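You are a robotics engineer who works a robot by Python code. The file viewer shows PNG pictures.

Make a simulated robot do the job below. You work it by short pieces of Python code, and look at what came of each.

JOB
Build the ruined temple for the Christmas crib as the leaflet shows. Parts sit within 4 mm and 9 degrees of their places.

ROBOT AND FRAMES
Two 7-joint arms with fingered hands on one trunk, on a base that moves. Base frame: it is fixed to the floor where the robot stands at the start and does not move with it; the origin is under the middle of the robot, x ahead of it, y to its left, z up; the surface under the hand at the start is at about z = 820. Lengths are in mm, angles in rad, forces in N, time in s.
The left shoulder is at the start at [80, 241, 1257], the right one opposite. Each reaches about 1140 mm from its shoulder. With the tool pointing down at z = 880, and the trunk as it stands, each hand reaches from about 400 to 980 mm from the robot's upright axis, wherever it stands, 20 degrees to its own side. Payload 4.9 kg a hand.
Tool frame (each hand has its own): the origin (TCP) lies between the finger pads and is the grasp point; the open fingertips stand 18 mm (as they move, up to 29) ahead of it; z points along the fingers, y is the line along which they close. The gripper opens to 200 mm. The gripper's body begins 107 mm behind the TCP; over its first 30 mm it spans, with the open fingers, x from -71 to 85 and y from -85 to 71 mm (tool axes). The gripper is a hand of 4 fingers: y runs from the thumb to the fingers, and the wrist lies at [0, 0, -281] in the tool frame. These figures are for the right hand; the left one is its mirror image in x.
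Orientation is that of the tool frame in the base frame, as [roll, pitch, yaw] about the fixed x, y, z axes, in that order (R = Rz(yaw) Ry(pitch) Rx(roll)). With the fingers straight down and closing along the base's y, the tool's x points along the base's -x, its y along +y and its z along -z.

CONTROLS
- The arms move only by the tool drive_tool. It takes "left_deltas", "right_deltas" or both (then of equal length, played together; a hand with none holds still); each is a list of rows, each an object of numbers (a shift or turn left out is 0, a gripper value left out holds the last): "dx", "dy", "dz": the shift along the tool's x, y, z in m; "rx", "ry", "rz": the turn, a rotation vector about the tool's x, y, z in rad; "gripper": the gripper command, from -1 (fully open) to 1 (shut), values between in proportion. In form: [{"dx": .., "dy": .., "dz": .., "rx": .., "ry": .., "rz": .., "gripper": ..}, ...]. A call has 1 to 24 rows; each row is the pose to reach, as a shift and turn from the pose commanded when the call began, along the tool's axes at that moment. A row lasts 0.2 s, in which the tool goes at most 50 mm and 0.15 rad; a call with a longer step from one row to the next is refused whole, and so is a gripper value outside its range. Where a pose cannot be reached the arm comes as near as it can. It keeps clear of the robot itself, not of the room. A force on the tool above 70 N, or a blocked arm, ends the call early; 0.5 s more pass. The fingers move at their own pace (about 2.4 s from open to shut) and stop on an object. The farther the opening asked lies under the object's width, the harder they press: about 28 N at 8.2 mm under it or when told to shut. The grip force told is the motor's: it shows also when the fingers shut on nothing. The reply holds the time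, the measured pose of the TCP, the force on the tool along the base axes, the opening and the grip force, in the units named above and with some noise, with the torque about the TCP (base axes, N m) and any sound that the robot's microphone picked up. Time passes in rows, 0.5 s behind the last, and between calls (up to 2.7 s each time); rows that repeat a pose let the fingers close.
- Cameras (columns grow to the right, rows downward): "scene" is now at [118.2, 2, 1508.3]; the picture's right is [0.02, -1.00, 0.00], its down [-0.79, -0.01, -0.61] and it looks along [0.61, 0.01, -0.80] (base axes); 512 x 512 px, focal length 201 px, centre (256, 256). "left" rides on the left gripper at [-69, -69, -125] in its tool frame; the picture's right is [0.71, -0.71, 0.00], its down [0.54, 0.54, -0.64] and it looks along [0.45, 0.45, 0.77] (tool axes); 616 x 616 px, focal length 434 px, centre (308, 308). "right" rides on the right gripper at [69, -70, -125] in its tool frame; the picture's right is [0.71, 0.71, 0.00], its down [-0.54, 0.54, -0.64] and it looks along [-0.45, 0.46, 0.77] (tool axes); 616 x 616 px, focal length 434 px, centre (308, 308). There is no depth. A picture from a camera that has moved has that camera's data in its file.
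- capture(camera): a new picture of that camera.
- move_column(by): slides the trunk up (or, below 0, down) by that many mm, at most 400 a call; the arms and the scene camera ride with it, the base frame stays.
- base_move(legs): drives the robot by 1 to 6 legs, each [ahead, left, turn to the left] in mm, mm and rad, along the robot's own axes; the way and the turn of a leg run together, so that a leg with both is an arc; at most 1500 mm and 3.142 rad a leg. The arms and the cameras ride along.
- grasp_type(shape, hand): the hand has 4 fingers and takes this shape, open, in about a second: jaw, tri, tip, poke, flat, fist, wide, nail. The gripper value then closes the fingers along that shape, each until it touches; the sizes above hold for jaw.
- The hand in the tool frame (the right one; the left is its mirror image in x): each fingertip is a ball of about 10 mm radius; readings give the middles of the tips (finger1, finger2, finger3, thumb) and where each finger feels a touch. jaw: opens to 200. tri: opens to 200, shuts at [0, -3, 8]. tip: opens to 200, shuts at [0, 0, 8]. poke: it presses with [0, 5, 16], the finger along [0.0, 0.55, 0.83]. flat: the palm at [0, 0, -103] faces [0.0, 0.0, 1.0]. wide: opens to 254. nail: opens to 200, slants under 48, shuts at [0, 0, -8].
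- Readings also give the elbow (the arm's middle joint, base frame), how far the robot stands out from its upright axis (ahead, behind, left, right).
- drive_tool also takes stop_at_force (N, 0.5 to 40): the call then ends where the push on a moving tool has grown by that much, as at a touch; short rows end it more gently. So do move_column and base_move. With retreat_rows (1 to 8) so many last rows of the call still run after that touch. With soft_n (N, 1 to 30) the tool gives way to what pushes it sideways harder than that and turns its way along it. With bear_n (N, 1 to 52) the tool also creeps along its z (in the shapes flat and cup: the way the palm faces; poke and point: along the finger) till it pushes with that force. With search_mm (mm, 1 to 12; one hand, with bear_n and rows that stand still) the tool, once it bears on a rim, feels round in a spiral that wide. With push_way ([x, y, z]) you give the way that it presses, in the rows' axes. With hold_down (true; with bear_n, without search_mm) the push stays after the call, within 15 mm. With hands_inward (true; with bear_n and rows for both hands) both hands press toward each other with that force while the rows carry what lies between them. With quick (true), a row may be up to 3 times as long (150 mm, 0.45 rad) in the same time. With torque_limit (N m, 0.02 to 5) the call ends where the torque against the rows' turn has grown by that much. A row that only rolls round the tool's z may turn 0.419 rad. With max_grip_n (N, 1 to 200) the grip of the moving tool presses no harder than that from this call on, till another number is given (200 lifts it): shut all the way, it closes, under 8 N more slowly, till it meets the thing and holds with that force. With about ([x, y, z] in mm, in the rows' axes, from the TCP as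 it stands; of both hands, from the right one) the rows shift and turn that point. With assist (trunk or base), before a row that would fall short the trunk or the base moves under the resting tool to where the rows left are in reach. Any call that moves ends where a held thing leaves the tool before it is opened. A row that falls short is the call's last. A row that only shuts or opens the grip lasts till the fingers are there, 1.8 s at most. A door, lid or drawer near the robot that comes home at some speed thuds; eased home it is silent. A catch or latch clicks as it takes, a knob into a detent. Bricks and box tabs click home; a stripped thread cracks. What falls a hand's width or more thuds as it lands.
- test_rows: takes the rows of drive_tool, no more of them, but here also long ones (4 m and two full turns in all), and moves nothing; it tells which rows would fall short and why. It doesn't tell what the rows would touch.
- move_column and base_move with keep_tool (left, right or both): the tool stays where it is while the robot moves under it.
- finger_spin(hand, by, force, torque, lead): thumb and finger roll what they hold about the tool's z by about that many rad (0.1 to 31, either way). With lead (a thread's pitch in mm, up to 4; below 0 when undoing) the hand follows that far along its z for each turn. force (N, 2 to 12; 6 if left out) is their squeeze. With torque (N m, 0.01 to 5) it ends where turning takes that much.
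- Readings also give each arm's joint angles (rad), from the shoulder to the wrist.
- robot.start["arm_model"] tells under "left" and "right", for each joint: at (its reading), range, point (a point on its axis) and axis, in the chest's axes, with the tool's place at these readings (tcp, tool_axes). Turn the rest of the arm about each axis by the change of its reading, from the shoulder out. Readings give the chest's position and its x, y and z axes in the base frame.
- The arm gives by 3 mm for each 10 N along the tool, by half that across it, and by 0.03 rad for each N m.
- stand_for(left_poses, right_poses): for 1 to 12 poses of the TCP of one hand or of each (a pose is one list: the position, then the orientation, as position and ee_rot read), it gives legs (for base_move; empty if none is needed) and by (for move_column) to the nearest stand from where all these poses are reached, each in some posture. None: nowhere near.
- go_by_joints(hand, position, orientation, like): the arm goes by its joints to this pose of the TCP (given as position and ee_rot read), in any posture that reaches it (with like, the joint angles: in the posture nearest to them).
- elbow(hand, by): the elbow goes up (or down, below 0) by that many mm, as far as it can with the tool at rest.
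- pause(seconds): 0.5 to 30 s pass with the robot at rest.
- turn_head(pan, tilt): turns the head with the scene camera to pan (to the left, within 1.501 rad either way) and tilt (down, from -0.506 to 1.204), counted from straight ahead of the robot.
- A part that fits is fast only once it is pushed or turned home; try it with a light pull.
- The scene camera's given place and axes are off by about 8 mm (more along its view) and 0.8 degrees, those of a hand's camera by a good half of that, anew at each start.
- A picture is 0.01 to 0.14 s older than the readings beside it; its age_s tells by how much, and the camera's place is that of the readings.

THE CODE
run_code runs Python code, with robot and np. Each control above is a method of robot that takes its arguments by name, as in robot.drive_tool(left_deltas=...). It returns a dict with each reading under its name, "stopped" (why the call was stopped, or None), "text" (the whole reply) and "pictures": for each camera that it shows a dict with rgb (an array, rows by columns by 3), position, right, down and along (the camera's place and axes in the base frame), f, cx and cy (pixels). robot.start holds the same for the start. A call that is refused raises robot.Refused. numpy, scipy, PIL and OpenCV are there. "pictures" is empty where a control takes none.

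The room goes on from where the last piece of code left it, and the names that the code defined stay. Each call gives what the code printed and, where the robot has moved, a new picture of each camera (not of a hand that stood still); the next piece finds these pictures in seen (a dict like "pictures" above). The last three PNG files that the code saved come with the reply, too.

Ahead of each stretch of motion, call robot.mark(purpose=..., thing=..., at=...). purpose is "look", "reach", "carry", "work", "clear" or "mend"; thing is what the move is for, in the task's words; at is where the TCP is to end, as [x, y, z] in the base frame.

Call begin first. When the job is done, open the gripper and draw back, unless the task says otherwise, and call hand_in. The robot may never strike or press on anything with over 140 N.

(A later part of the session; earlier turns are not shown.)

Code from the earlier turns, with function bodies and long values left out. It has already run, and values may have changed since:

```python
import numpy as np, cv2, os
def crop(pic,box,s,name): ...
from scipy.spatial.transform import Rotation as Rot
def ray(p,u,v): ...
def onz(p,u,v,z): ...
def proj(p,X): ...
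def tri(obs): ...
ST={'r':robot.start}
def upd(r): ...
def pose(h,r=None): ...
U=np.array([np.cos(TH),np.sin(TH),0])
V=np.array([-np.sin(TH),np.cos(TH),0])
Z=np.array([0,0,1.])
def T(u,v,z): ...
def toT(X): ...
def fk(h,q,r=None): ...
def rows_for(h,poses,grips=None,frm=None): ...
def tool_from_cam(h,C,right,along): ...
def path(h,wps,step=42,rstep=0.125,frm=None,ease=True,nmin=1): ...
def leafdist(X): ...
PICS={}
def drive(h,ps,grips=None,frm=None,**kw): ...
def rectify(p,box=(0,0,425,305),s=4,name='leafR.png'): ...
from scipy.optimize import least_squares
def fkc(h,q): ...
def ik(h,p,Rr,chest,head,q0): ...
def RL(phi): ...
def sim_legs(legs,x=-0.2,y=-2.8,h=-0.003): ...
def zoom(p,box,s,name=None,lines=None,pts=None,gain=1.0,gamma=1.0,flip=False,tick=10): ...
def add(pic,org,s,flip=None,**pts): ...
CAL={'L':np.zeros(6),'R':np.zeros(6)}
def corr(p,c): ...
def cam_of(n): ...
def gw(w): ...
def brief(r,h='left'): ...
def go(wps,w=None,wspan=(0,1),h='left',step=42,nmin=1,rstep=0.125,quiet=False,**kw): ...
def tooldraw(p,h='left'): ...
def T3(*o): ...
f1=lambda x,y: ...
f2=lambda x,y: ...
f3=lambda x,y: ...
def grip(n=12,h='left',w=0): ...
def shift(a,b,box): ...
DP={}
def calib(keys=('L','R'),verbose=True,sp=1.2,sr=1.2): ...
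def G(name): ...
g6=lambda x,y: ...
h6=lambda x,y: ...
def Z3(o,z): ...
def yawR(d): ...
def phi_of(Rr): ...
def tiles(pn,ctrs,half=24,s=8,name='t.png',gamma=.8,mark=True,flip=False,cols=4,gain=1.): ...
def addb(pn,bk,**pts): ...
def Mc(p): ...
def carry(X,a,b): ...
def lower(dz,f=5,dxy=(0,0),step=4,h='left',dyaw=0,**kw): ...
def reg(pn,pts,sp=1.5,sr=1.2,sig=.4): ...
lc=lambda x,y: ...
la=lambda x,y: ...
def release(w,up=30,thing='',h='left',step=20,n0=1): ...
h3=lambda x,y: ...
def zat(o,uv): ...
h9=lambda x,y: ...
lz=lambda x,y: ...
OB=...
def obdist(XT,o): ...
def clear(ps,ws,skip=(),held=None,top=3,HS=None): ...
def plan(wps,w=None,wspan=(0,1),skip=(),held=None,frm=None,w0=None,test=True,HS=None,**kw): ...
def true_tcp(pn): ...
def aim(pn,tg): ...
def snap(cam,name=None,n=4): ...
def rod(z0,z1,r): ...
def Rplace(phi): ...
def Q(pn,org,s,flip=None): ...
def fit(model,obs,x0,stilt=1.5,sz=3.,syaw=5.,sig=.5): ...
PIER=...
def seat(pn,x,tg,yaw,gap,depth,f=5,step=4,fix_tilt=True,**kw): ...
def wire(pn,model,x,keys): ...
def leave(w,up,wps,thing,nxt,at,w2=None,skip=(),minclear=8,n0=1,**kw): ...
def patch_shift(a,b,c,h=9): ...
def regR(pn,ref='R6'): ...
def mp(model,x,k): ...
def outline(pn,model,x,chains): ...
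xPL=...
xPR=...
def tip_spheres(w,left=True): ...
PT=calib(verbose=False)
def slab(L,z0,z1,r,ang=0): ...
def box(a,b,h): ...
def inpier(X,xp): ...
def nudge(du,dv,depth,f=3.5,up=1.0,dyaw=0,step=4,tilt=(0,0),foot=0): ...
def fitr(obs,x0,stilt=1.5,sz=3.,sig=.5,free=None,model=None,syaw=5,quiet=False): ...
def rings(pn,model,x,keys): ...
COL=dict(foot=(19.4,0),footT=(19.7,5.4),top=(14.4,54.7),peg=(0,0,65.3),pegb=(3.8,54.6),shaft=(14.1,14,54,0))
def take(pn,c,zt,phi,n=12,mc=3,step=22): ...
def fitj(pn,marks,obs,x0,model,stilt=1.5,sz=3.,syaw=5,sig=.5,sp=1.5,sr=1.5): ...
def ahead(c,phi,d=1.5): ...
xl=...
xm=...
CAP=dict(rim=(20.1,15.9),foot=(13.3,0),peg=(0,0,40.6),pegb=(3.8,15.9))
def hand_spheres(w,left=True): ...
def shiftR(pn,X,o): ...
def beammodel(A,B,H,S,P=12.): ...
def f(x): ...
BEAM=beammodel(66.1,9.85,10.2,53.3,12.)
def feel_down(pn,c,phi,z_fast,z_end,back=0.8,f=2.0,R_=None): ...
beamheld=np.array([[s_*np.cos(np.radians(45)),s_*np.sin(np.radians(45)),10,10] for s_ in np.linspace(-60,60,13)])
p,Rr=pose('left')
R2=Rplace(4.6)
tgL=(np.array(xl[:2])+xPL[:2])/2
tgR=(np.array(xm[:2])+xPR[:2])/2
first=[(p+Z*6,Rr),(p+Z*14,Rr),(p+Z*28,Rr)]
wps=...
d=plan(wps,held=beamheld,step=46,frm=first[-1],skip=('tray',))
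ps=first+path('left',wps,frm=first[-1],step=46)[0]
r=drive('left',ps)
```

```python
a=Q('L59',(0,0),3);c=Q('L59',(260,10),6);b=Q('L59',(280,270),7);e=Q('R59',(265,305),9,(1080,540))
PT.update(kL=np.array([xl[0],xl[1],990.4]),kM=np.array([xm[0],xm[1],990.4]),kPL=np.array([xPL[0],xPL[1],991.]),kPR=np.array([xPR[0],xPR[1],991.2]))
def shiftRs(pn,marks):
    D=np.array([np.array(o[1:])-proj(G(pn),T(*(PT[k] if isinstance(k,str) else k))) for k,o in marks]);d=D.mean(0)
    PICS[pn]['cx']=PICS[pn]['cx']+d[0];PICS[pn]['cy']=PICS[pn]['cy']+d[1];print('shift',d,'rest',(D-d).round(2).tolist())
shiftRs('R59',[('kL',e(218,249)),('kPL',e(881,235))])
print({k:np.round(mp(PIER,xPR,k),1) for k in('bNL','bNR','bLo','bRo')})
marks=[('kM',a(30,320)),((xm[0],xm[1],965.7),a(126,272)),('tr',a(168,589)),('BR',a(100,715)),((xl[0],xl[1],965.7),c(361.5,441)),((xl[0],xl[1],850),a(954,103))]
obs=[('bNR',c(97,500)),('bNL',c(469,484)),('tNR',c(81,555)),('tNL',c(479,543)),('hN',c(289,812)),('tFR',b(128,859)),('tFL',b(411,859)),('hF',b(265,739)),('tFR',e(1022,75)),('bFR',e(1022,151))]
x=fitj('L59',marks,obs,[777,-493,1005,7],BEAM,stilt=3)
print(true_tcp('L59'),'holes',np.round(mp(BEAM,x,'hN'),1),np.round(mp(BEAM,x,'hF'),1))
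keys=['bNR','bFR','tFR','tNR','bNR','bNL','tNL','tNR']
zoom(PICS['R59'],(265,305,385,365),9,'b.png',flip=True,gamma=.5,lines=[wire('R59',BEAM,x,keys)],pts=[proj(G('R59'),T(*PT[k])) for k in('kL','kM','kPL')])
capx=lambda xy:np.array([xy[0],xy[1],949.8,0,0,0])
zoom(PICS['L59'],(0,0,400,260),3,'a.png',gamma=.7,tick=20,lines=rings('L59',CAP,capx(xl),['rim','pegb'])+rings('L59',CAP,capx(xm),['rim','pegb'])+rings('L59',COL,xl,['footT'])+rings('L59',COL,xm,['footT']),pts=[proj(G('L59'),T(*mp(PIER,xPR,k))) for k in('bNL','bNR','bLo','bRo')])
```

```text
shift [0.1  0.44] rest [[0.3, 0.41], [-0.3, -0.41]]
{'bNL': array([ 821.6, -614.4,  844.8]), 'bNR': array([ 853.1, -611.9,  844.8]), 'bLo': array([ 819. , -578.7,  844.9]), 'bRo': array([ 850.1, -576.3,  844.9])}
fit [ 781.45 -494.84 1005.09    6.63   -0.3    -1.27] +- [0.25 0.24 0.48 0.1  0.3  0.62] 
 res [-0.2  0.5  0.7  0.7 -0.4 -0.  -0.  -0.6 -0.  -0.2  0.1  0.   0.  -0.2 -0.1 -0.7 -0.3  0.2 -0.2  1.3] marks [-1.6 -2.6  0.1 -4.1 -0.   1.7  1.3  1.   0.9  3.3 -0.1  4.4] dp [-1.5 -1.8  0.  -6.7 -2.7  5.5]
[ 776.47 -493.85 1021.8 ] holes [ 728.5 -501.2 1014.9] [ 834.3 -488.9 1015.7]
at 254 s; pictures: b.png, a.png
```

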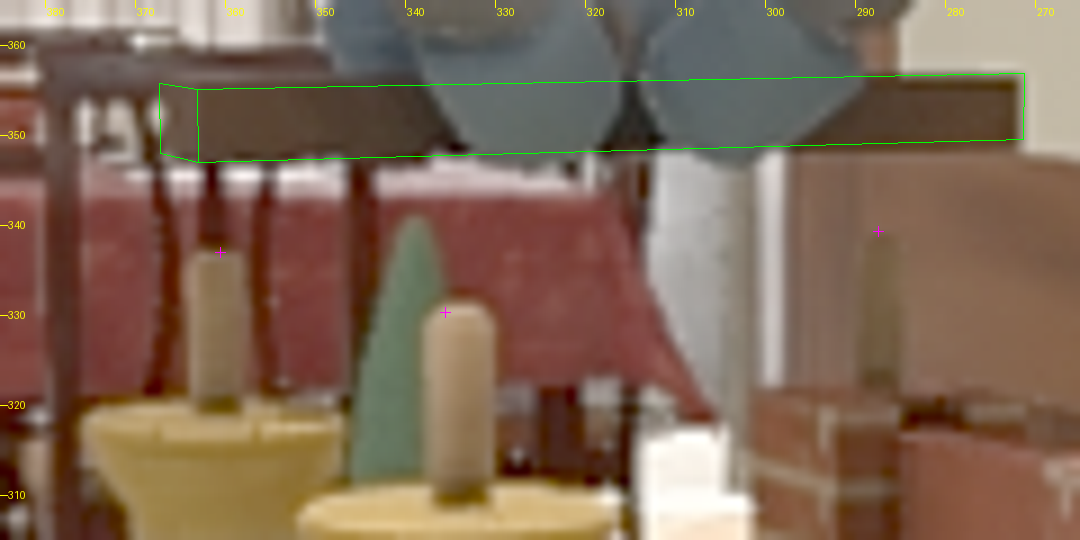

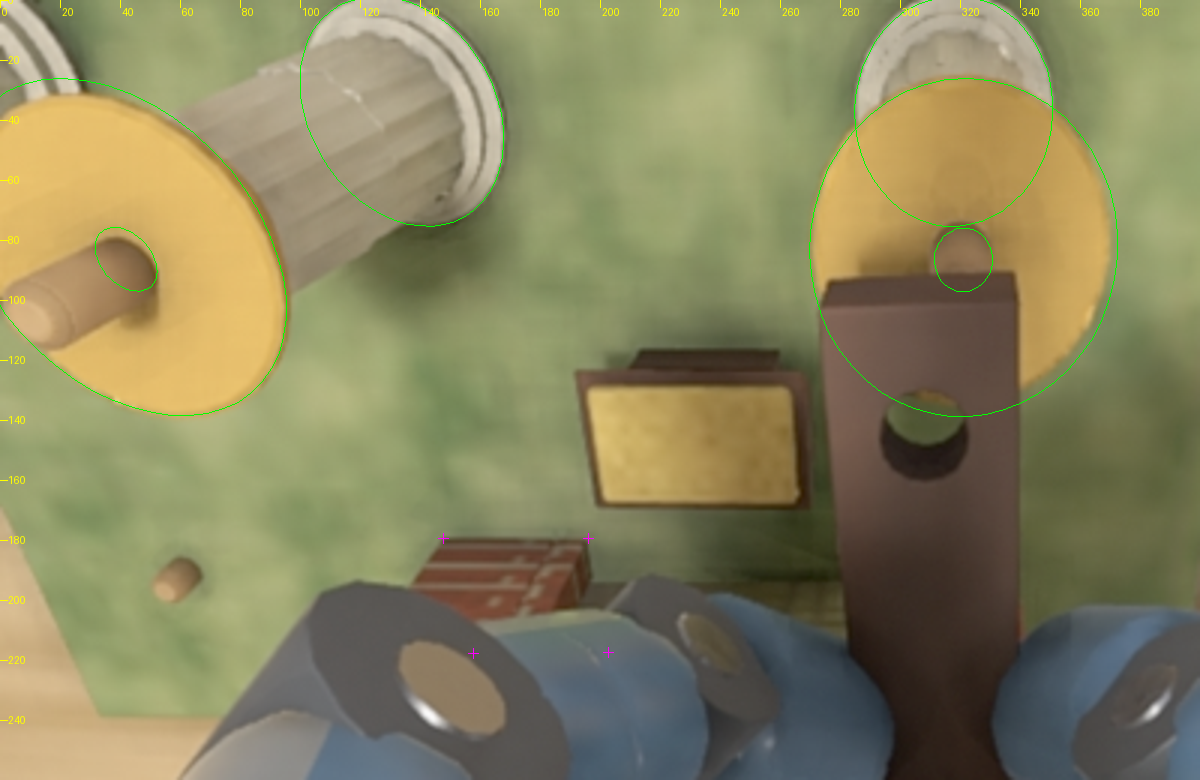

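```python
def bundle(obs,parts,sig=.5,sp=1.5,sr=2.0,quiet=False):
    """obs: (part|None,key,(pic,u,v)[,sig]); parts: name->(model,x0[6],sigma[6]); left pictures get 6 corrections, side pictures a 2d shift + roll"""
    th=np.linspace(0,2*np.pi,91);CT=np.array([U,V,Z]);pics=sorted({o[2][0] for o in obs});names=list(parts);nP=6*len(names)
    def W(x,m): return Rot.from_rotvec(np.radians([-x[5],x[4],0])).apply(yawR(x[3]).apply(m))+x[:3]
    X0=np.concatenate([np.array(parts[n][1],float) for n in names]);SG=np.concatenate([np.array(parts[n][2],float) for n in names])
    base={p:(DP.get(p,np.zeros(6)).copy() if p[0]=='R' else np.zeros(6)) for p in pics}
    csg={p:np.array([sp]*3+[sr]*3) if p[0]=='L' else np.array([.3]*3+[3.]*3) for p in pics}
    def f(z):
        X=X0+z[:nP]*SG;C={p:corr(PICS[p],CAL[cam_of(p)]+base[p]+z[nP+6*i:nP+6*i+6]*csg[p]) for i,p in enumerate(pics)};res=[];f.idx=[]
        for o_ in obs:
            n,k,o=o_[:3];s_=o_[3] if len(o_)>3 else sig;c=C[o[0]];uv=np.array(o[1:]);n0=len(res)
            if n is None: x=np.zeros(6);m=PT[k] if isinstance(k,str) else k
            else: i=names.index(n);x=X[6*i:6*i+6];m=parts[n][0][k] if isinstance(k,str) else k
            if len(m)==3: res+=list((proj(c,W(x,m)@CT)-uv)/s_)
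            elif len(m)==2 and np.ndim(m[0])==1:   # straight edge through two model points
                A,B=proj(c,W(x,np.array(m))@CT);e_=(B-A)/np.linalg.norm(B-A);res.append((e_[0]*(uv-A)[1]-e_[1]*(uv-A)[0])/s_)
            elif len(m)==4:
                A=W(x,(0,0,m[1]))@CT;B=W(x,(0,0,m[2]))@CT;oo,d=ray(c,*uv);nn=np.cross(B-A,d);nn/=np.linalg.norm(nn)
                res.append((abs((A-oo)@nn)-m[0])*c['f']/np.linalg.norm((A+B)/2-oo)/s_)
            else:
                q=proj(c,W(x,np.c_[m[0]*np.cos(th),m[0]*np.sin(th),np.full(91,m[1])])@CT)
                e_=q[1:]-q[:-1];t=np.clip(((uv-q[:-1])*e_).sum(1)/(e_*e_).sum(1),0,1);dd=uv-q[:-1]-t[:,None]*e_;j=np.argmin((dd*dd).sum(1))
                res.append(np.linalg.norm(dd[j])*np.sign(e_[j,0]*dd[j,1]-e_[j,1]*dd[j,0])/s_)
            f.idx.append((n,k if isinstance(k,str) else '*',o[0],n0,len(res),s_))
        return np.r_[res,z]
    s=least_squares(f,np.zeros(nP+6*len(pics)),diff_step=None,x_scale=1.);sd=np.sqrt(np.diag(np.linalg.inv(s.jac.T@s.jac)));X=X0+s.x[:nP]*SG;out={}
    for i,n in enumerate(names):
        out[n]=X[6*i:6*i+6]
        if not quiet and SG[6*i]>.35: print(n,out[n],'+-',sd[6*i:6*i+6]*SG[6*i:6*i+6])
    for i,p in enumerate(pics): DP[p]=base[p]+s.x[nP+6*i:nP+6*i+6]*csg[p];print(p,'dp',(DP[p]-base[p]).round(1))
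    f(s.x);print('big res:',[(n,k,p,(s.fun[i:j]*g).round(1).tolist()) for n,k,p,i,j,g in f.idx if np.abs(s.fun[i:j]*g).max()>.9],'rms',np.sqrt(np.mean(s.fun[:f.idx[-1][4]]**2)).round(2))
    return out
CAP2=dict(CAP,rim=(19.8,15.6),pegb=(3.9,15.9))
FIX=[.3,.3,.3,.3,.1,.1];LOOSE=[1.2,1.2,.6,.01,.5,.5];FREE=[20,20,20,10,3,3]
parts=dict(beam=(BEAM,[781,-494,1005,6.6,0,0],FREE),capL=(CAP2,capx(xl),LOOSE),capM=(CAP2,capx(xm),LOOSE),colL=(COL,xl,FIX),colM=(COL,xm,FIX),PR=(PIER,xPR,FIX),PL=(PIER,xPL,[.6,.6,.3,.3,.3,.3]))
O=[('beam',k,o) for k,o in obs]+[(None,'tr',a(168,589),1),(None,'BR',a(100,715),1),('PR','bNL',a(444,541)),('PR','bLo',a(586,541),1)]
O+=[('colL','footT',o) for o in(c(151,150),c(546,150),c(200,5),c(510,5))]+[('colM','footT',o) for o in(a(506,140),a(440,227),a(470,30),a(308,47))]
O+=[('capL','rim',o) for o in(c(63,425),c(661,420),c(362,92),c(490,716),c(580,645))]+[('capL','pegb',c(361,383)),('capL','peg',e(218,249)),('capL','rim',e(84,422)),('capL','rim',e(346,424))]
O+=[('capM','rim',o) for o in(a(70,95),a(288,310),a(185,415),a(205,150),a(90,392))]+[('capM','peg',a(30,320),1),('capM','pegb',a(157,278)),('capM','pegb',a(120,238)),('capM','peg',e(459,302)),('capM','rim',e(299,517)),('PL','peg',e(881,235))]
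F=bundle(O,parts);x=F['beam']
print('holes',np.round(mp(BEAM,x,'hN'),1),np.round(mp(BEAM,x,'hF'),1),'pegs',np.round(mp(CAP2,F['capL'],'peg'),1),np.round(mp(PIER,F['PL'],'peg'),1),np.round(mp(CAP2,F['capM'],'peg'),1),true_tcp('L59'))
```

```text
beam [ 782.43 -494.57 1005.3     6.87    0.08   -1.04] +- [0.4  0.36 0.59 0.11 0.31 0.63]
capL [ 722.7  -497.45  949.5     0.      0.24    0.17] +- [0.35 0.34 0.42 0.01 0.45 0.49]
capM [ 732.88 -606.81  950.15   -0.      0.42    0.42] +- [0.33 0.36 0.39 0.01 0.37 0.42]
PL [ 827.79 -488.5   844.48  -85.73    0.17   -0.25] +- [0.54 0.59 0.28 0.3  0.25 0.29]
L59 dp [-1.4  0.4  0.7  0.3 -1.4  0.9]
R59 dp [-0.  -0.1 -0.   0.  -1.7 -3.4]
big res: [('beam', 'bFR', 'R59', [-0.1, 1.1]), ('colL', 'footT', 'L59', [1.0]), ('colM', 'footT', 'L59', [1.5]), ('colM', 'footT', 'L59', [1.9]), ('capM', 'rim', 'L59', [-1.2]), ('capM', 'rim', 'L59', [-1.6]), ('capM', 'pegb', 'L59', [-1.0])] rms 1.18
holes [ 729.5 -501.1 1015.5] [ 835.4 -488.4 1015.5] pegs [ 722.9 -497.3  990.1] [ 828.2 -489.1  991. ] [ 733.2 -606.5  990.7] [ 778.51 -493.63 1022.68]
at 254 s; pictures: none, as the robot has not moved
```

```python
x=F['beam'].copy();x[5]*=.6
r=seat('L59',x,(775.45,-493.05),4.62,x[2]-993,30,f=4)
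snap('right','R60');print(regR('R60'));snap('left','L60')
zoom(PICS['R60'],(265,295,385,355),9,'b.png',flip=True,gamma=.6)
zoom(PICS['L60'],(220,40,420,440),2.6,'a.png',gamma=.7)
```

```text
shift [-6.96  1.86 -0.02] z start 1023.6
STOPPED: stopped in row 12 (left hand): the force on the tool changed by as much as was asked; the commanded pose now lies on the row's line, as far along as the tool got
t=257.1 left T=[ 770.85 -491.07  984.4 ] phi=2.42 tilt=[-0.34 -0.23] w=29.4 gf=10.0 F=[-0.16 -0.47  0.4 ] Tq=[-0.   -0.04  0.  ]
    left_fingertips: [[-21.1, 3.9, 6.3], [-3.0, 21.4, 5.6], [20.3, -2.2, 5.9], [0.4, -20.6, 6.8]]
    left_touch: [[-17.9, -1.3, 7.6], [2.2, 17.5, 6.1], [15.6, 2.3, 6.1], [-4.9, -15.8, 7.0]]
    left_joint angles: [0.421, 1.552, -1.522, 1.497, 1.553, -1.611, 0.374]
    stopped in row 12 (left hand): the force on the tool changed by as much as was asked; the commanded pose now lies on the row's line, as far along as the tool got
sank 39.200000000000045 foot z ~ 966.0953936208347
('side shift', array([0.08, 0.39], dtype=float32), array([0.3 , 0.16], dtype=float32), 6)
at 257 s; pictures: scene, left, b.png, a.png
```

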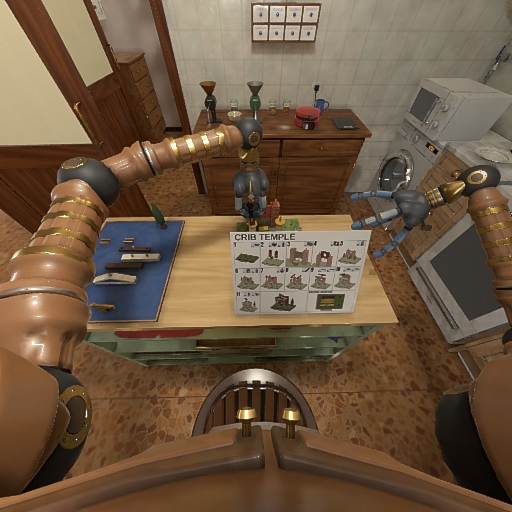

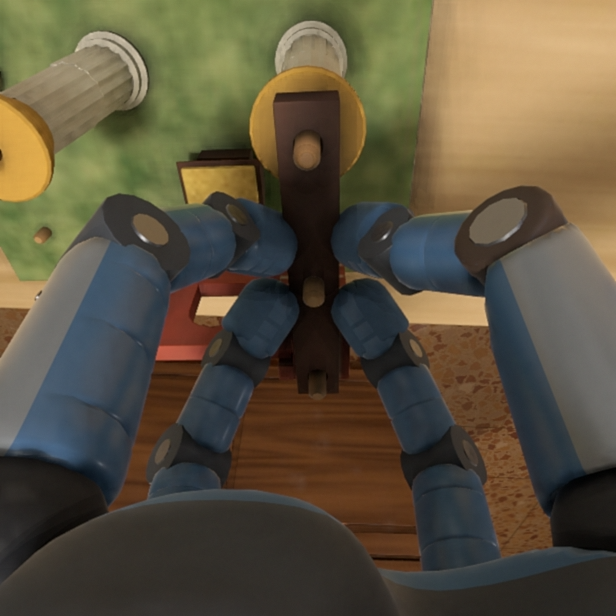

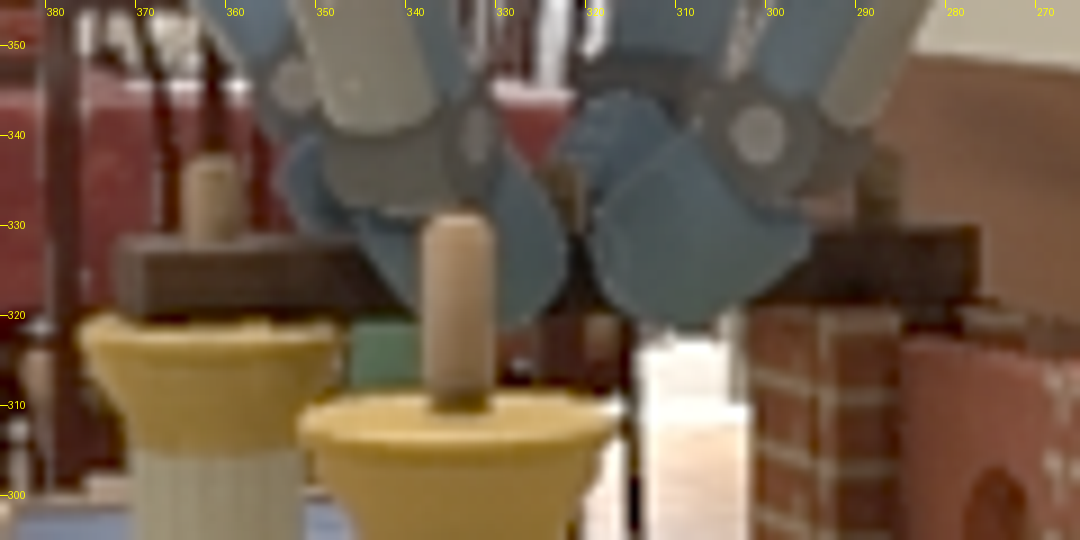

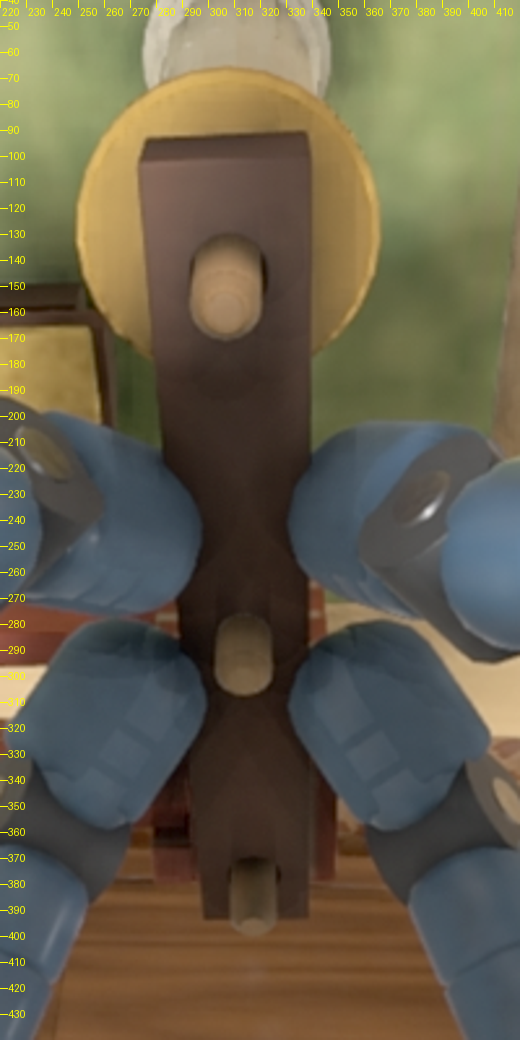

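```python
OB['beamL']=(775.4,-493,66,10,4.6,965,976.5,0);OB['beamLpeg']=(775.4,-493,4,4,0,976,989,1)
for n in ['L3','L4','L5','L6','L7','L10','L11','L14','L15','L18','L19','L20','L25','L26','L29','L30','L33','L36','L39','L42','L44','L45','L48','L49','L52','L53','L56','L57']:
    c_=G(n);out=[]
    for X in[(657,44,845),(657,-105,845),(615,96,843),(615,-46,843)]:
        q=proj(c_,T(*X));al=(T(*X)-c_['position'])@c_['along'];out.append(q.round().astype(int).tolist() if al>0 and 0<q[0]<616 and 0<q[1]<616 else None)
    if any(out): print(n,toT(c_['position']).round(),out)
zoom(PICS['L48'],(230,370,480,480),4.4,'a.png',gamma=.7)
zoom(PICS['L26'],(100,0,500,200),2.7,'b.png',gamma=.7,tick=20)
zoom(PICS['L52'],(110,320,400,450),3.8,'c.png',gamma=.7)
```

```text
L3 [ 686.  -32. 1075.] [None, [216, 109], None, None]
L4 [685. -32. 988.] [None, [175, 185], None, None]
L5 [685. -32. 988.] [None, [175, 184], None, None]
L10 [ 378. -154. 1130.] [[334, 390], [195, 333], [401, 383], [275, 327]]
L11 [ 379. -156. 1053.] [[343, 457], [180, 400], [420, 449], [274, 394]]
L25 [ 687.  -16. 1077.] [[457, 8], None, [599, 28], None]
L26 [ 687.  -15. 1028.] [[486, 21], None, None, None]
L30 [ 672.   13. 1065.] [None, [63, 65], None, None]
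L36 [ 448. -137. 1064.] [[537, 353], [330, 339], None, [428, 297]]
L48 [ 388.  -28. 1046.] [[405, 415], [207, 413], [488, 375], [283, 374]]
L49 [395.   3. 996.] [[518, 445], [290, 486], [616, 380], [356, 433]]
L52 [ 404.   30. 1044.] [[330, 399], [125, 397], [410, 357], [197, 356]]
L53 [ 405.   30. 1001.] [[330, 453], [100, 451], [421, 411], [180, 409]]
L56 [ 672.   43. 1007.] [None, None, [469, 135], None]
L57 [672.  42. 978.] [None, None, [492, 167], None]
at 257 s; pictures: a.png, b.png, c.png
```

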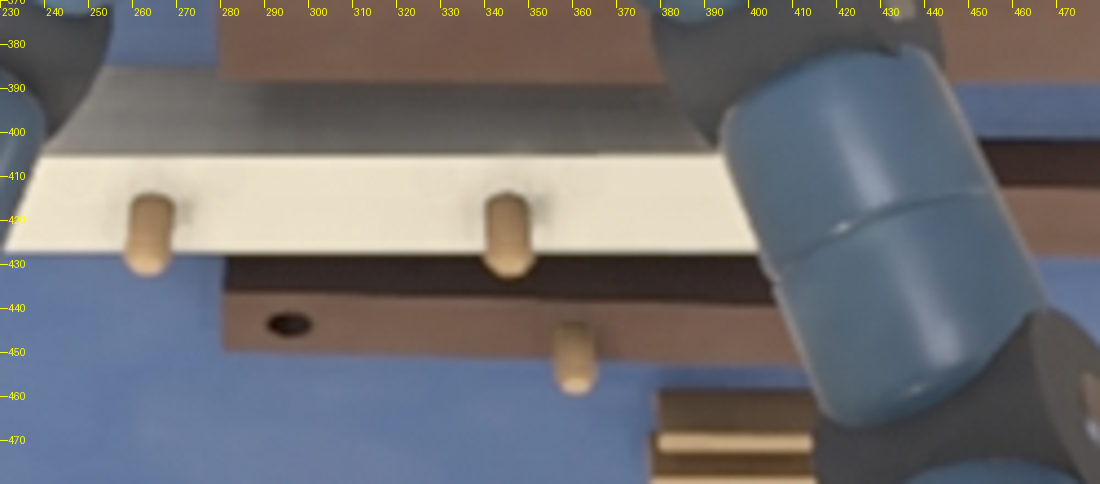

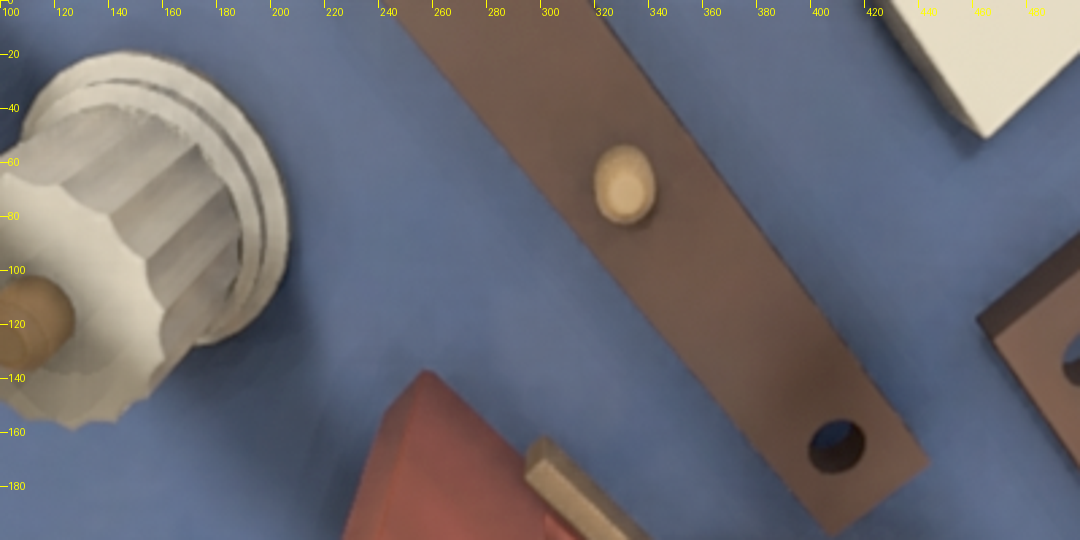

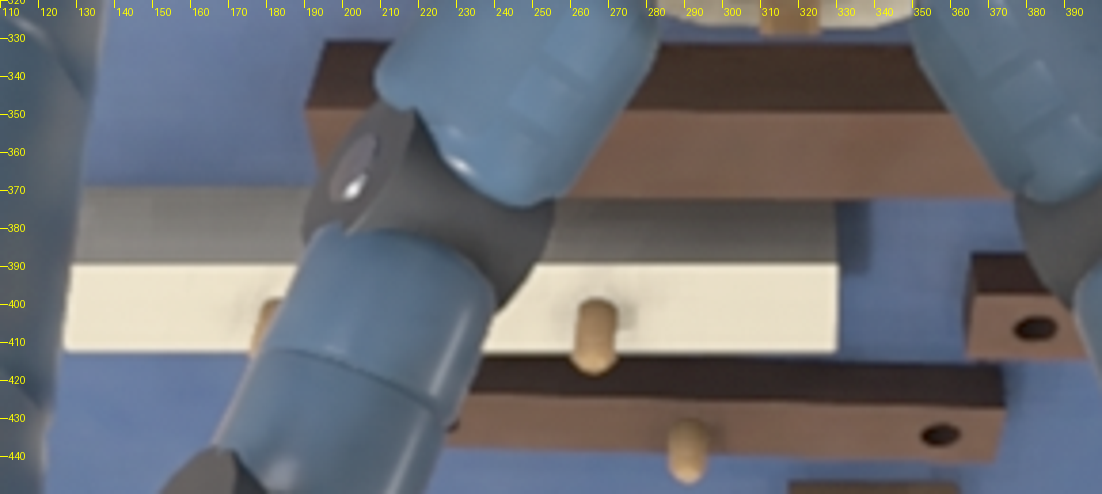

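```python
a=Q('L48',(230,370),4.4);b=Q('L26',(100,0),2.7);c=Q('L52',(110,320),3.8);d56=Q('L56',(160,40),3)
print('arch near bottom',Z3(c(130,187),828.5),Z3(c(280,187),828.5),Z3(a(150,67),828.5))
for z in(846.5,848.5,850.5): print(z,'near top',Z3(c(130,264),z),Z3(c(838,263),z),Z3(a(150,156),z),'far',Z3(c(65,351),z),Z3(c(837,352),z),Z3(b(987,139),z),'peg',Z3(c(597,313),z),Z3(a(152,206),z),Z3(a(507,206),z))
z=838.7
print('beam1',Z3(b(837,446),z),Z3(c(940,435),z),Z3(('L56',208,52.5),z),'N',Z3(a(289,324),z),'edge',Z3(b(590,0),z),Z3(b(929,462),z),Z3(b(395,12),z),Z3(b(833,535),z))
print('back',Z3(c(325,42),828.5),Z3(c(305,105),844.5),Z3(c(800,111),844.5),Z3(c(800,198),844.5),Z3(d56(842,297),844.5),Z3(('L56',501,138.5),844.5))
```

```text
arch near bottom [644.8  -92.93 828.5 ] [644.48 -63.64 828.5 ] [644.1  -62.48 828.5 ]
846.5 near top [646.01 -87.81 846.5 ] [644.1   44.09 846.5 ] [645.46 -61.03 846.5 ] far [ 672.77 -107.17  846.5 ] [671.01  44.78 846.5 ] [667.4   46.76 846.5 ] peg [659.45  -1.48 846.5 ] [659.05 -61.53 846.5 ] [658.33  -0.86 846.5 ]
848.5 near top [643.56 -86.61 848.5 ] [641.68  43.95 848.5 ] [642.89 -60.7  848.5 ] far [ 670.05 -105.78  848.5 ] [668.31  44.64 848.5 ] [667.62  46.08 848.5 ] peg [656.87  -1.15 848.5 ] [656.35 -61.19 848.5 ] [655.63  -1.13 848.5 ]
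850.5 near top [641.12 -85.41 850.5 ] [639.25  43.82 850.5 ] [640.32 -60.37 850.5 ] far [ 667.33 -104.38  850.5 ] [665.61  44.49 850.5 ] [667.84  45.4  850.5 ] peg [654.29  -0.83 850.5 ] [653.64 -60.86 850.5 ] [652.93  -1.41 850.5 ]
beam1 [707.89  70.55 838.7 ] [710.3   68.35 838.7 ] [707.66  69.78 838.7 ] N [705.87 -39.04 838.7 ] edge [695.12  -1.48 838.7 ] [698.65  83.55 838.7 ] [714.39 -18.76 838.7 ] [717.8   82.94 838.7 ]
back [605.92 -48.43 828.5 ] [605.76 -48.49 844.5 ] [606.35  36.4  844.5 ] [628.53  36.8  844.5 ] [625.41  96.92 844.5 ] [603.46  96.83 844.5 ]
at 257 s; pictures: none, as the robot has not moved
```

```python
print('rest',Z3(b(545,438),838.8),Z3(b(526,462),838.8),Z3(('L57',58,107),838.8),Z3(('L57',75,107),838.8),Z3(('L57',88,100),828.5),Z3(('L56',96,78),838.8),Z3(('L56',108,78),838.8),Z3(('L56',118,72),828.5),Z3(a(659,436),838.8),Z3(a(655,390),828.5))
OB['arch']=(655.4,-30,13,75,0.7,828,848.3,0);OB['back']=(615.3,25,11,72,0.3,828,844.5,0);OB['beam1']=(706.5,16.4,9.85,66.1,-1.5,828,838.7,0);OB['rest1']=(753.7,56.5,8.5,20,-.5,828,839,0)
def tips(c,z,r,phi=88.5):
    S=[]
    for k in range(4):
        an=np.radians(phi+45+90*k);dr=np.interp(r,[12,23,42],[16,18.5,22])
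        for t in np.linspace(0,1,8): rr=r+dr*t;S.append([c[0]+rr*np.cos(an),c[1]+rr*np.sin(an),z-8+17*t,10+1.2*t])
    return np.array(S)
def cl(c,z,r,beam_du=0):
    S=tips(c,z,r);o=list(OB['beam1']);o[0]+=beam_du
    return {k:round(float((obdist(S[:,:3],ob)-S[:,3]).min()),1) for k,ob in(('arch',OB['arch']),('rest',OB['rest1']),('beam',tuple(o)))}
for dv in(0,-10,-15,-20):
    v=16.4+dv;u=706.5+dv*0.026
    print(dv,'hover',cl((u+3.4,v),853,31),'pushed',cl((u+3.4+8.5,v),853,31,7.4),'down',cl((u+8.2,v),847.3,31,7.4))
```

```text
rest [741.09  35.68 838.8 ] [746.21  36.31 838.8 ] [748.26  77.32 838.8 ] [743.13  77.39 838.8 ] [743.5   77.96 828.5 ] [748.14  77.33 838.8 ] [743.92  77.35 838.8 ] [744.02  77.48 828.5 ] [744.24  35.25 838.8 ] [744.23  35.66 828.5 ]
0 hover {'arch': 1.7, 'rest': 3.4, 'beam': 0.7} pushed {'arch': 7.8, 'rest': -2.7, 'beam': -0.1} down {'arch': 1.2, 'rest': -4.0, 'beam': 1.3}
-10 hover {'arch': 1.4, 'rest': 4.4, 'beam': 0.7} pushed {'arch': 7.5, 'rest': 1.0, 'beam': -0.2} down {'arch': 0.9, 'rest': -2.2, 'beam': 1.3}
-15 hover {'arch': 1.3, 'rest': 6.4, 'beam': 0.7} pushed {'arch': 7.4, 'rest': 4.4, 'beam': -0.2} down {'arch': 0.8, 'rest': 0.7, 'beam': 1.3}
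-20 hover {'arch': 1.1, 'rest': 9.1, 'beam': 0.7} pushed {'arch': 7.3, 'rest': 8.0, 'beam': -0.2} down {'arch': 0.6, 'rest': 4.2, 'beam': 1.3}
at 257 s; pictures: none, as the robot has not moved
```

```python
p,Rr=pose('left')
wps=[(T(765,-380,1030),RL(14)),(T(735,-220,1010),RL(45)),(T(713,-40,935),RL(84)),(T(712,-2,895),RL(88.5)),(T(712,-1.6,877),RL(88.5))]
print(plan([(p+Z*20,Rr),(p+Z*40,Rr)]+wps,w=42,wspan=(.3,.8),w0=42,skip=('beamL','beamLpeg','CL','PL'),step=46))
r=leave(42,40,wps,'side beam','side beam',(715,-1.6,847),w2=None,skip=('beamL','beamLpeg','CL','PL','CLpeg','PLpeg'),step=46)
snap('left','L61')
zoom(PICS['L61'],(220,70,500,420),3,'a.png',gamma=.7)
```

```text
clearance [('arch', (14.7, 15)), ('CLpeg', (16.7, 0)), ('beam1', (16.8, 15))] rows 16
14.7
clearance [('arch', (14.7, 15)), ('beam1', (16.8, 15)), ('rest1', (20.8, 15))] rows 16
t=263.0 left T=[713.75  -3.52 873.2 ] phi=88.19 tilt=[ 0.17 -0.31] w=42.4 gf=0.1 F=[-0.54 -0.03  0.7 ] Tq=[ 0.02 -0.01  0.05]
    left_fingertips: [[-30.5, -0.3, 7.6], [0.3, 30.6, 8.3], [31.2, 0.4, 8.0], [0.1, -30.6, 8.0]]
    left_joint angles: [1.237, 1.412, -1.628, 1.621, 1.41, -1.513, 1.189]
at 263 s; pictures: scene, left, a.png
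```

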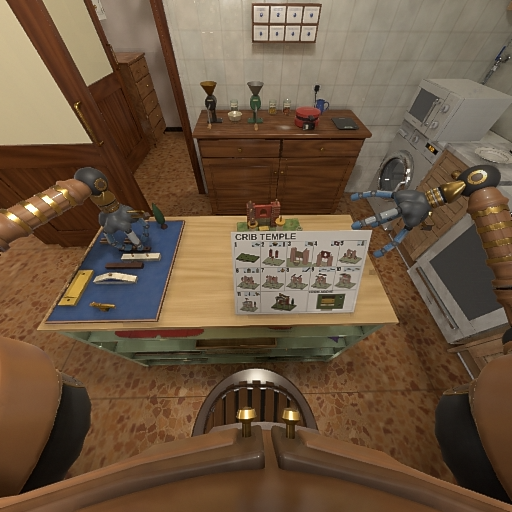

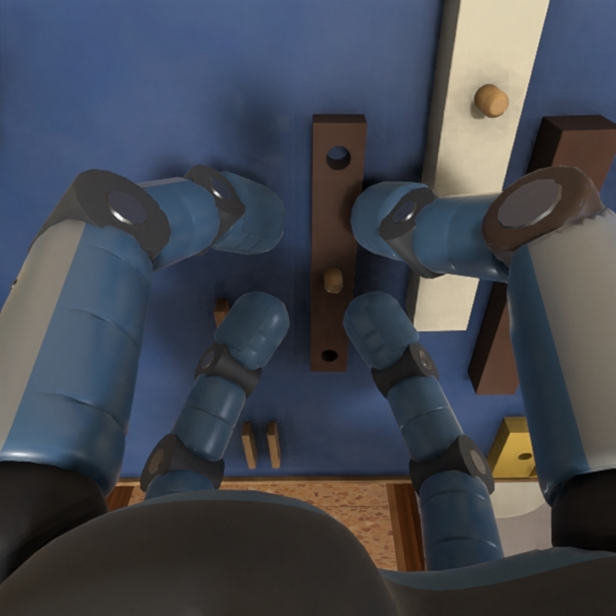

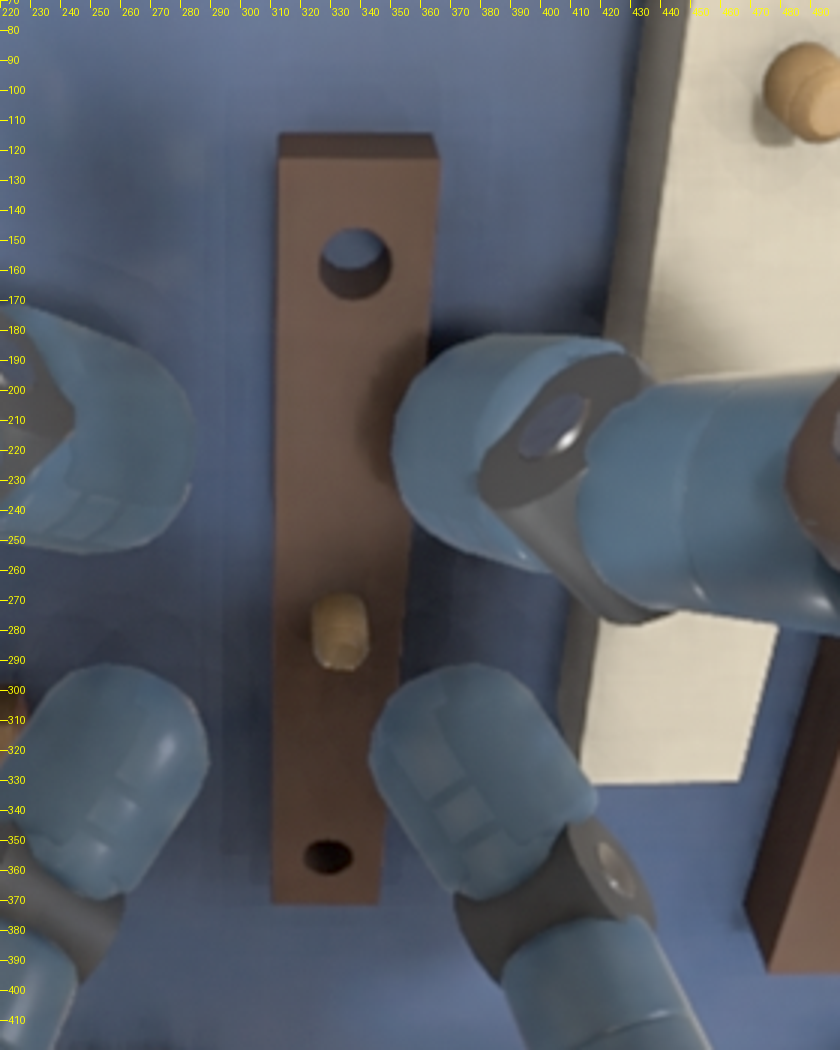

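```python
a=Q('L61',(220,70),3)
obs=[('bNR',a(279,133)),('bNL',a(433,134)),('tNR',a(277,157)),('tNL',a(440,159)),('hN',a(355,264)),('tFR',a(271,903)),('tFL',a(378,905)),('hF',a(328,857))]
xb1=fitr(obs,[706.5,16.4,828.5,88.5],model=BEAM,sz=1.5,stilt=.3)
tt=true_tcp('L61');print('tcp',tt,'reading',toT(pose('left')[0]))
zt=xb1[2]+19.8
print('arch top edge',Z3(a(688,10),zt),Z3(a(645,340),zt),Z3(a(582,785),zt),'bottom',Z3(a(641,10),xb1[2]),Z3(a(605,320),xb1[2]),Z3(a(559,690),xb1[2]),'other',Z3(a(739,780),zt))
# same check on the earlier grasp, to calibrate where the fingers' middle lies in the picture
a2=Q('L58',(160,60),3)
for pn in('L57',):
    xx=fitr([('bNR',a2(380,59)),('bNL',a2(569,59)),('tNR',a2(374,84)),('tNL',a2(576,85)),('hN',a2(474,221)),('tFR',a2(402,977)),('tFL',a2(525,978)),('hF',a2(464,926))][:0]+[(k,(pn,)+o[1:]) for k,o in [('bNR',a2(380,59)),('bNL',a2(569,59)),('tNR',a2(374,84)),('tNL',a2(576,85)),('hN',a2(474,221)),('tFR',a2(402,977)),('tFL',a2(525,978)),('hF',a2(464,926))]],[671.6,139,828.5,89],model=BEAM,sz=1.5,stilt=.3);print(true_tcp(pn))
```

```text
fit [706.91  15.14 829.16  87.99   0.08  -0.04] +- [0.1  0.24 0.47 0.08 0.28 0.23] res [-0.4  0.1  0.1  0.1  0.2  0.2  0.3 -0.2 -0.2 -0.2  0.2  0.3  0.   0.  -0.3 -0.4]
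tcp [713.85  -2.74 873.24] reading [713.75  -3.52 873.2 ]
arch top edge [670.44 -67.73 848.96] [669.44 -31.06 848.96] [668.2   43.55 848.96] bottom [670.61 -63.93 829.16] [669.83 -25.46 829.16] [669.02  39.76 829.16] other [643.4   43.06 848.96]
fit [670.88 139.19 828.97  89.17   0.07   0.1 ] +- [0.09 0.16 0.36 0.07 0.27 0.21] res [-0.4  0.3  0.2  0.3  0.   0.1  0.3 -0.2 -0.1 -0.4  0.2  0.3 -0.2  0.2  0.  -0.6]
[670.92 138.77 847.61]
at 263 s; pictures: none, as the robot has not moved
```

```python
R_=RL(88.0);v0=-2.7
P_=[(711,869),(709.8,864),(709.75,859),(709.75,854.5),(711.5,854),(715,854),(718.3,854),(720.25,854),(718,853.6),(716.1,852.2),(716.1,850.7),(716.1,849.2),(716.1,847.7),(716.1,846.2),(716.1,844.7)]
ps=[(aim('L61',(u,v0,z)),R_) for u,z in P_];ps.append((ps[-1][0]+Z*.8,R_))
z0=pose('left')[0]-T(*true_tcp('L61'))
r=drive('left',ps,stop_at_force=2.0,retreat_rows=1);brief(r);print('true',toT(pose('left')[0]-z0))
snap('left','L62');zoom(PICS['L62'],(220,70,500,420),3,'a.png',gamma=.7)
```

```text
STOPPED: stopped in row 16 (left hand): the force on the tool changed by as much as was asked; the commanded pose now lies on the row's line, as far along as the tool got
t=266.6 left T=[716.03  -3.66 847.3 ] phi=88.19 tilt=[ 0.17 -0.31] w=42.4 gf=0.0 F=[-0.   -0.32  0.1 ] Tq=[0.   0.   0.01]
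    left_fingertips: [[-30.5, -0.3, 7.6], [0.3, 30.6, 8.3], [31.2, 0.4, 8.0], [0.1, -30.6, 8.0]]
    left_joint angles: [1.23, 1.375, -1.644, 1.599, 1.375, -1.496, 1.178]
    stopped in row 16 (left hand): the force on the tool changed by as much as was asked; the commanded pose now lies on the row's line, as far along as the tool got
true [716.13  -2.88 847.34]
at 267 s; pictures: scene, left, a.png
```

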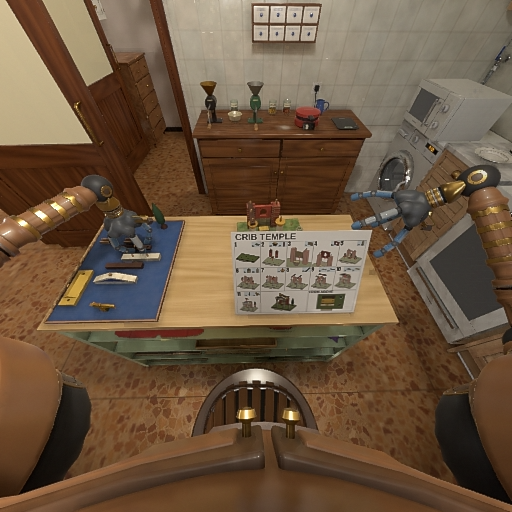

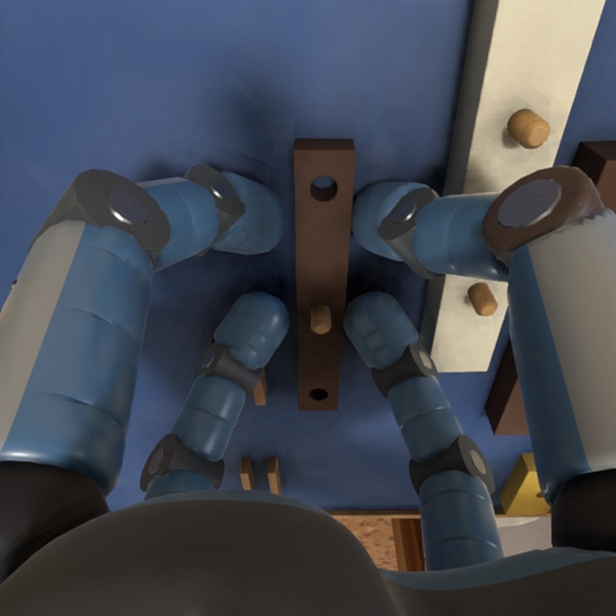

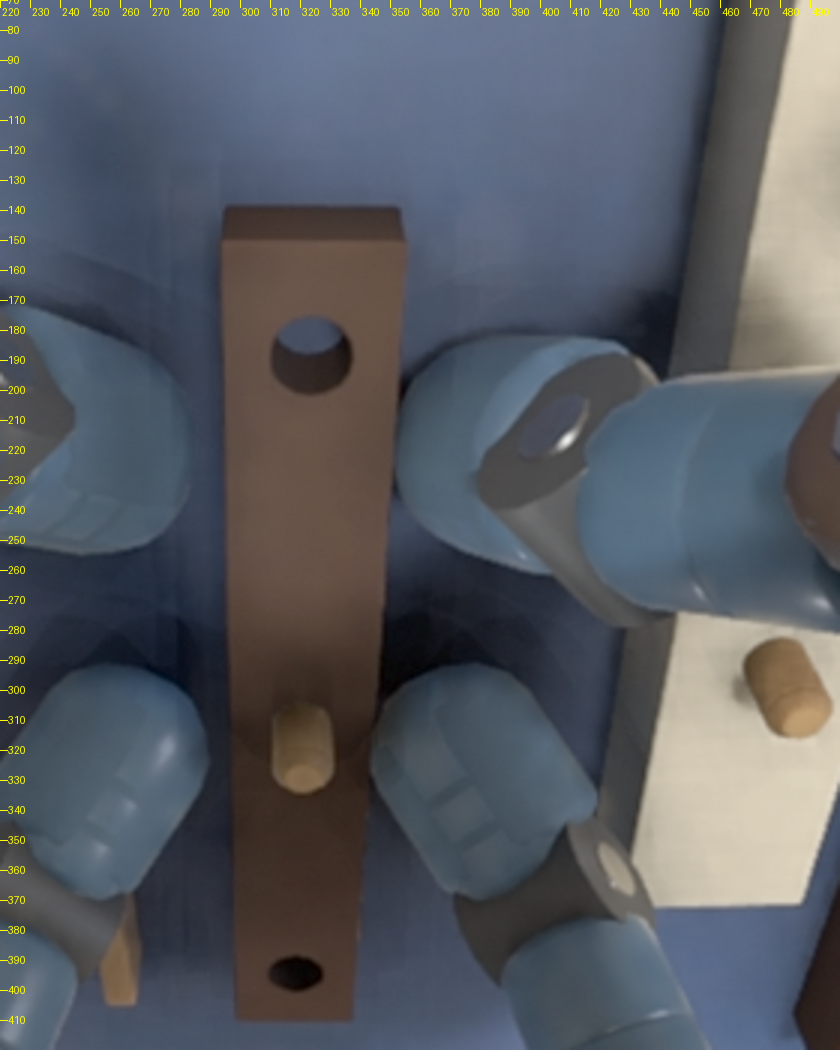

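```python
def grip(n=12,h='left',w=0,hold=2):
    r=upd(robot.drive_tool(**{h+'_deltas':[{'gripper':gw(w)}]+[{}]*hold},max_grip_n=n));ST['w'+h]=r[h+'_width'];brief(r,h);return r
r=grip(10);ST['Rg']=pose('left')[1]
snap('left','L63');a=Q('L63',(220,70),3);zoom(PICS['L63'],(220,70,500,420),3,'a.png',gamma=.7)
```

```text
t=267.7 left T=[716.12  -3.69 847.  ] phi=88.19 tilt=[ 0.17 -0.31] w=33.1 gf=10.2 F=[ 0.57 -0.19 -0.5 ] Tq=[-0.05  0.02  0.  ]
    left_mean force: [0.09, 0.03, 0.61]
    left_fingertips: [[-22.8, 4.3, 5.8], [-2.2, 21.7, 6.3], [21.3, -2.6, 5.5], [0.3, -22.6, 6.9]]
    left_touch: [[-18.5, -2.1, 5.9], [3.3, 16.4, 5.9], [15.8, 1.8, 6.0], [-4.8, -17.3, 6.5]]
    left_joint angles: [1.23, 1.375, -1.644, 1.6, 1.375, -1.496, 1.178]
at 268 s; pictures: scene, left, a.png
```

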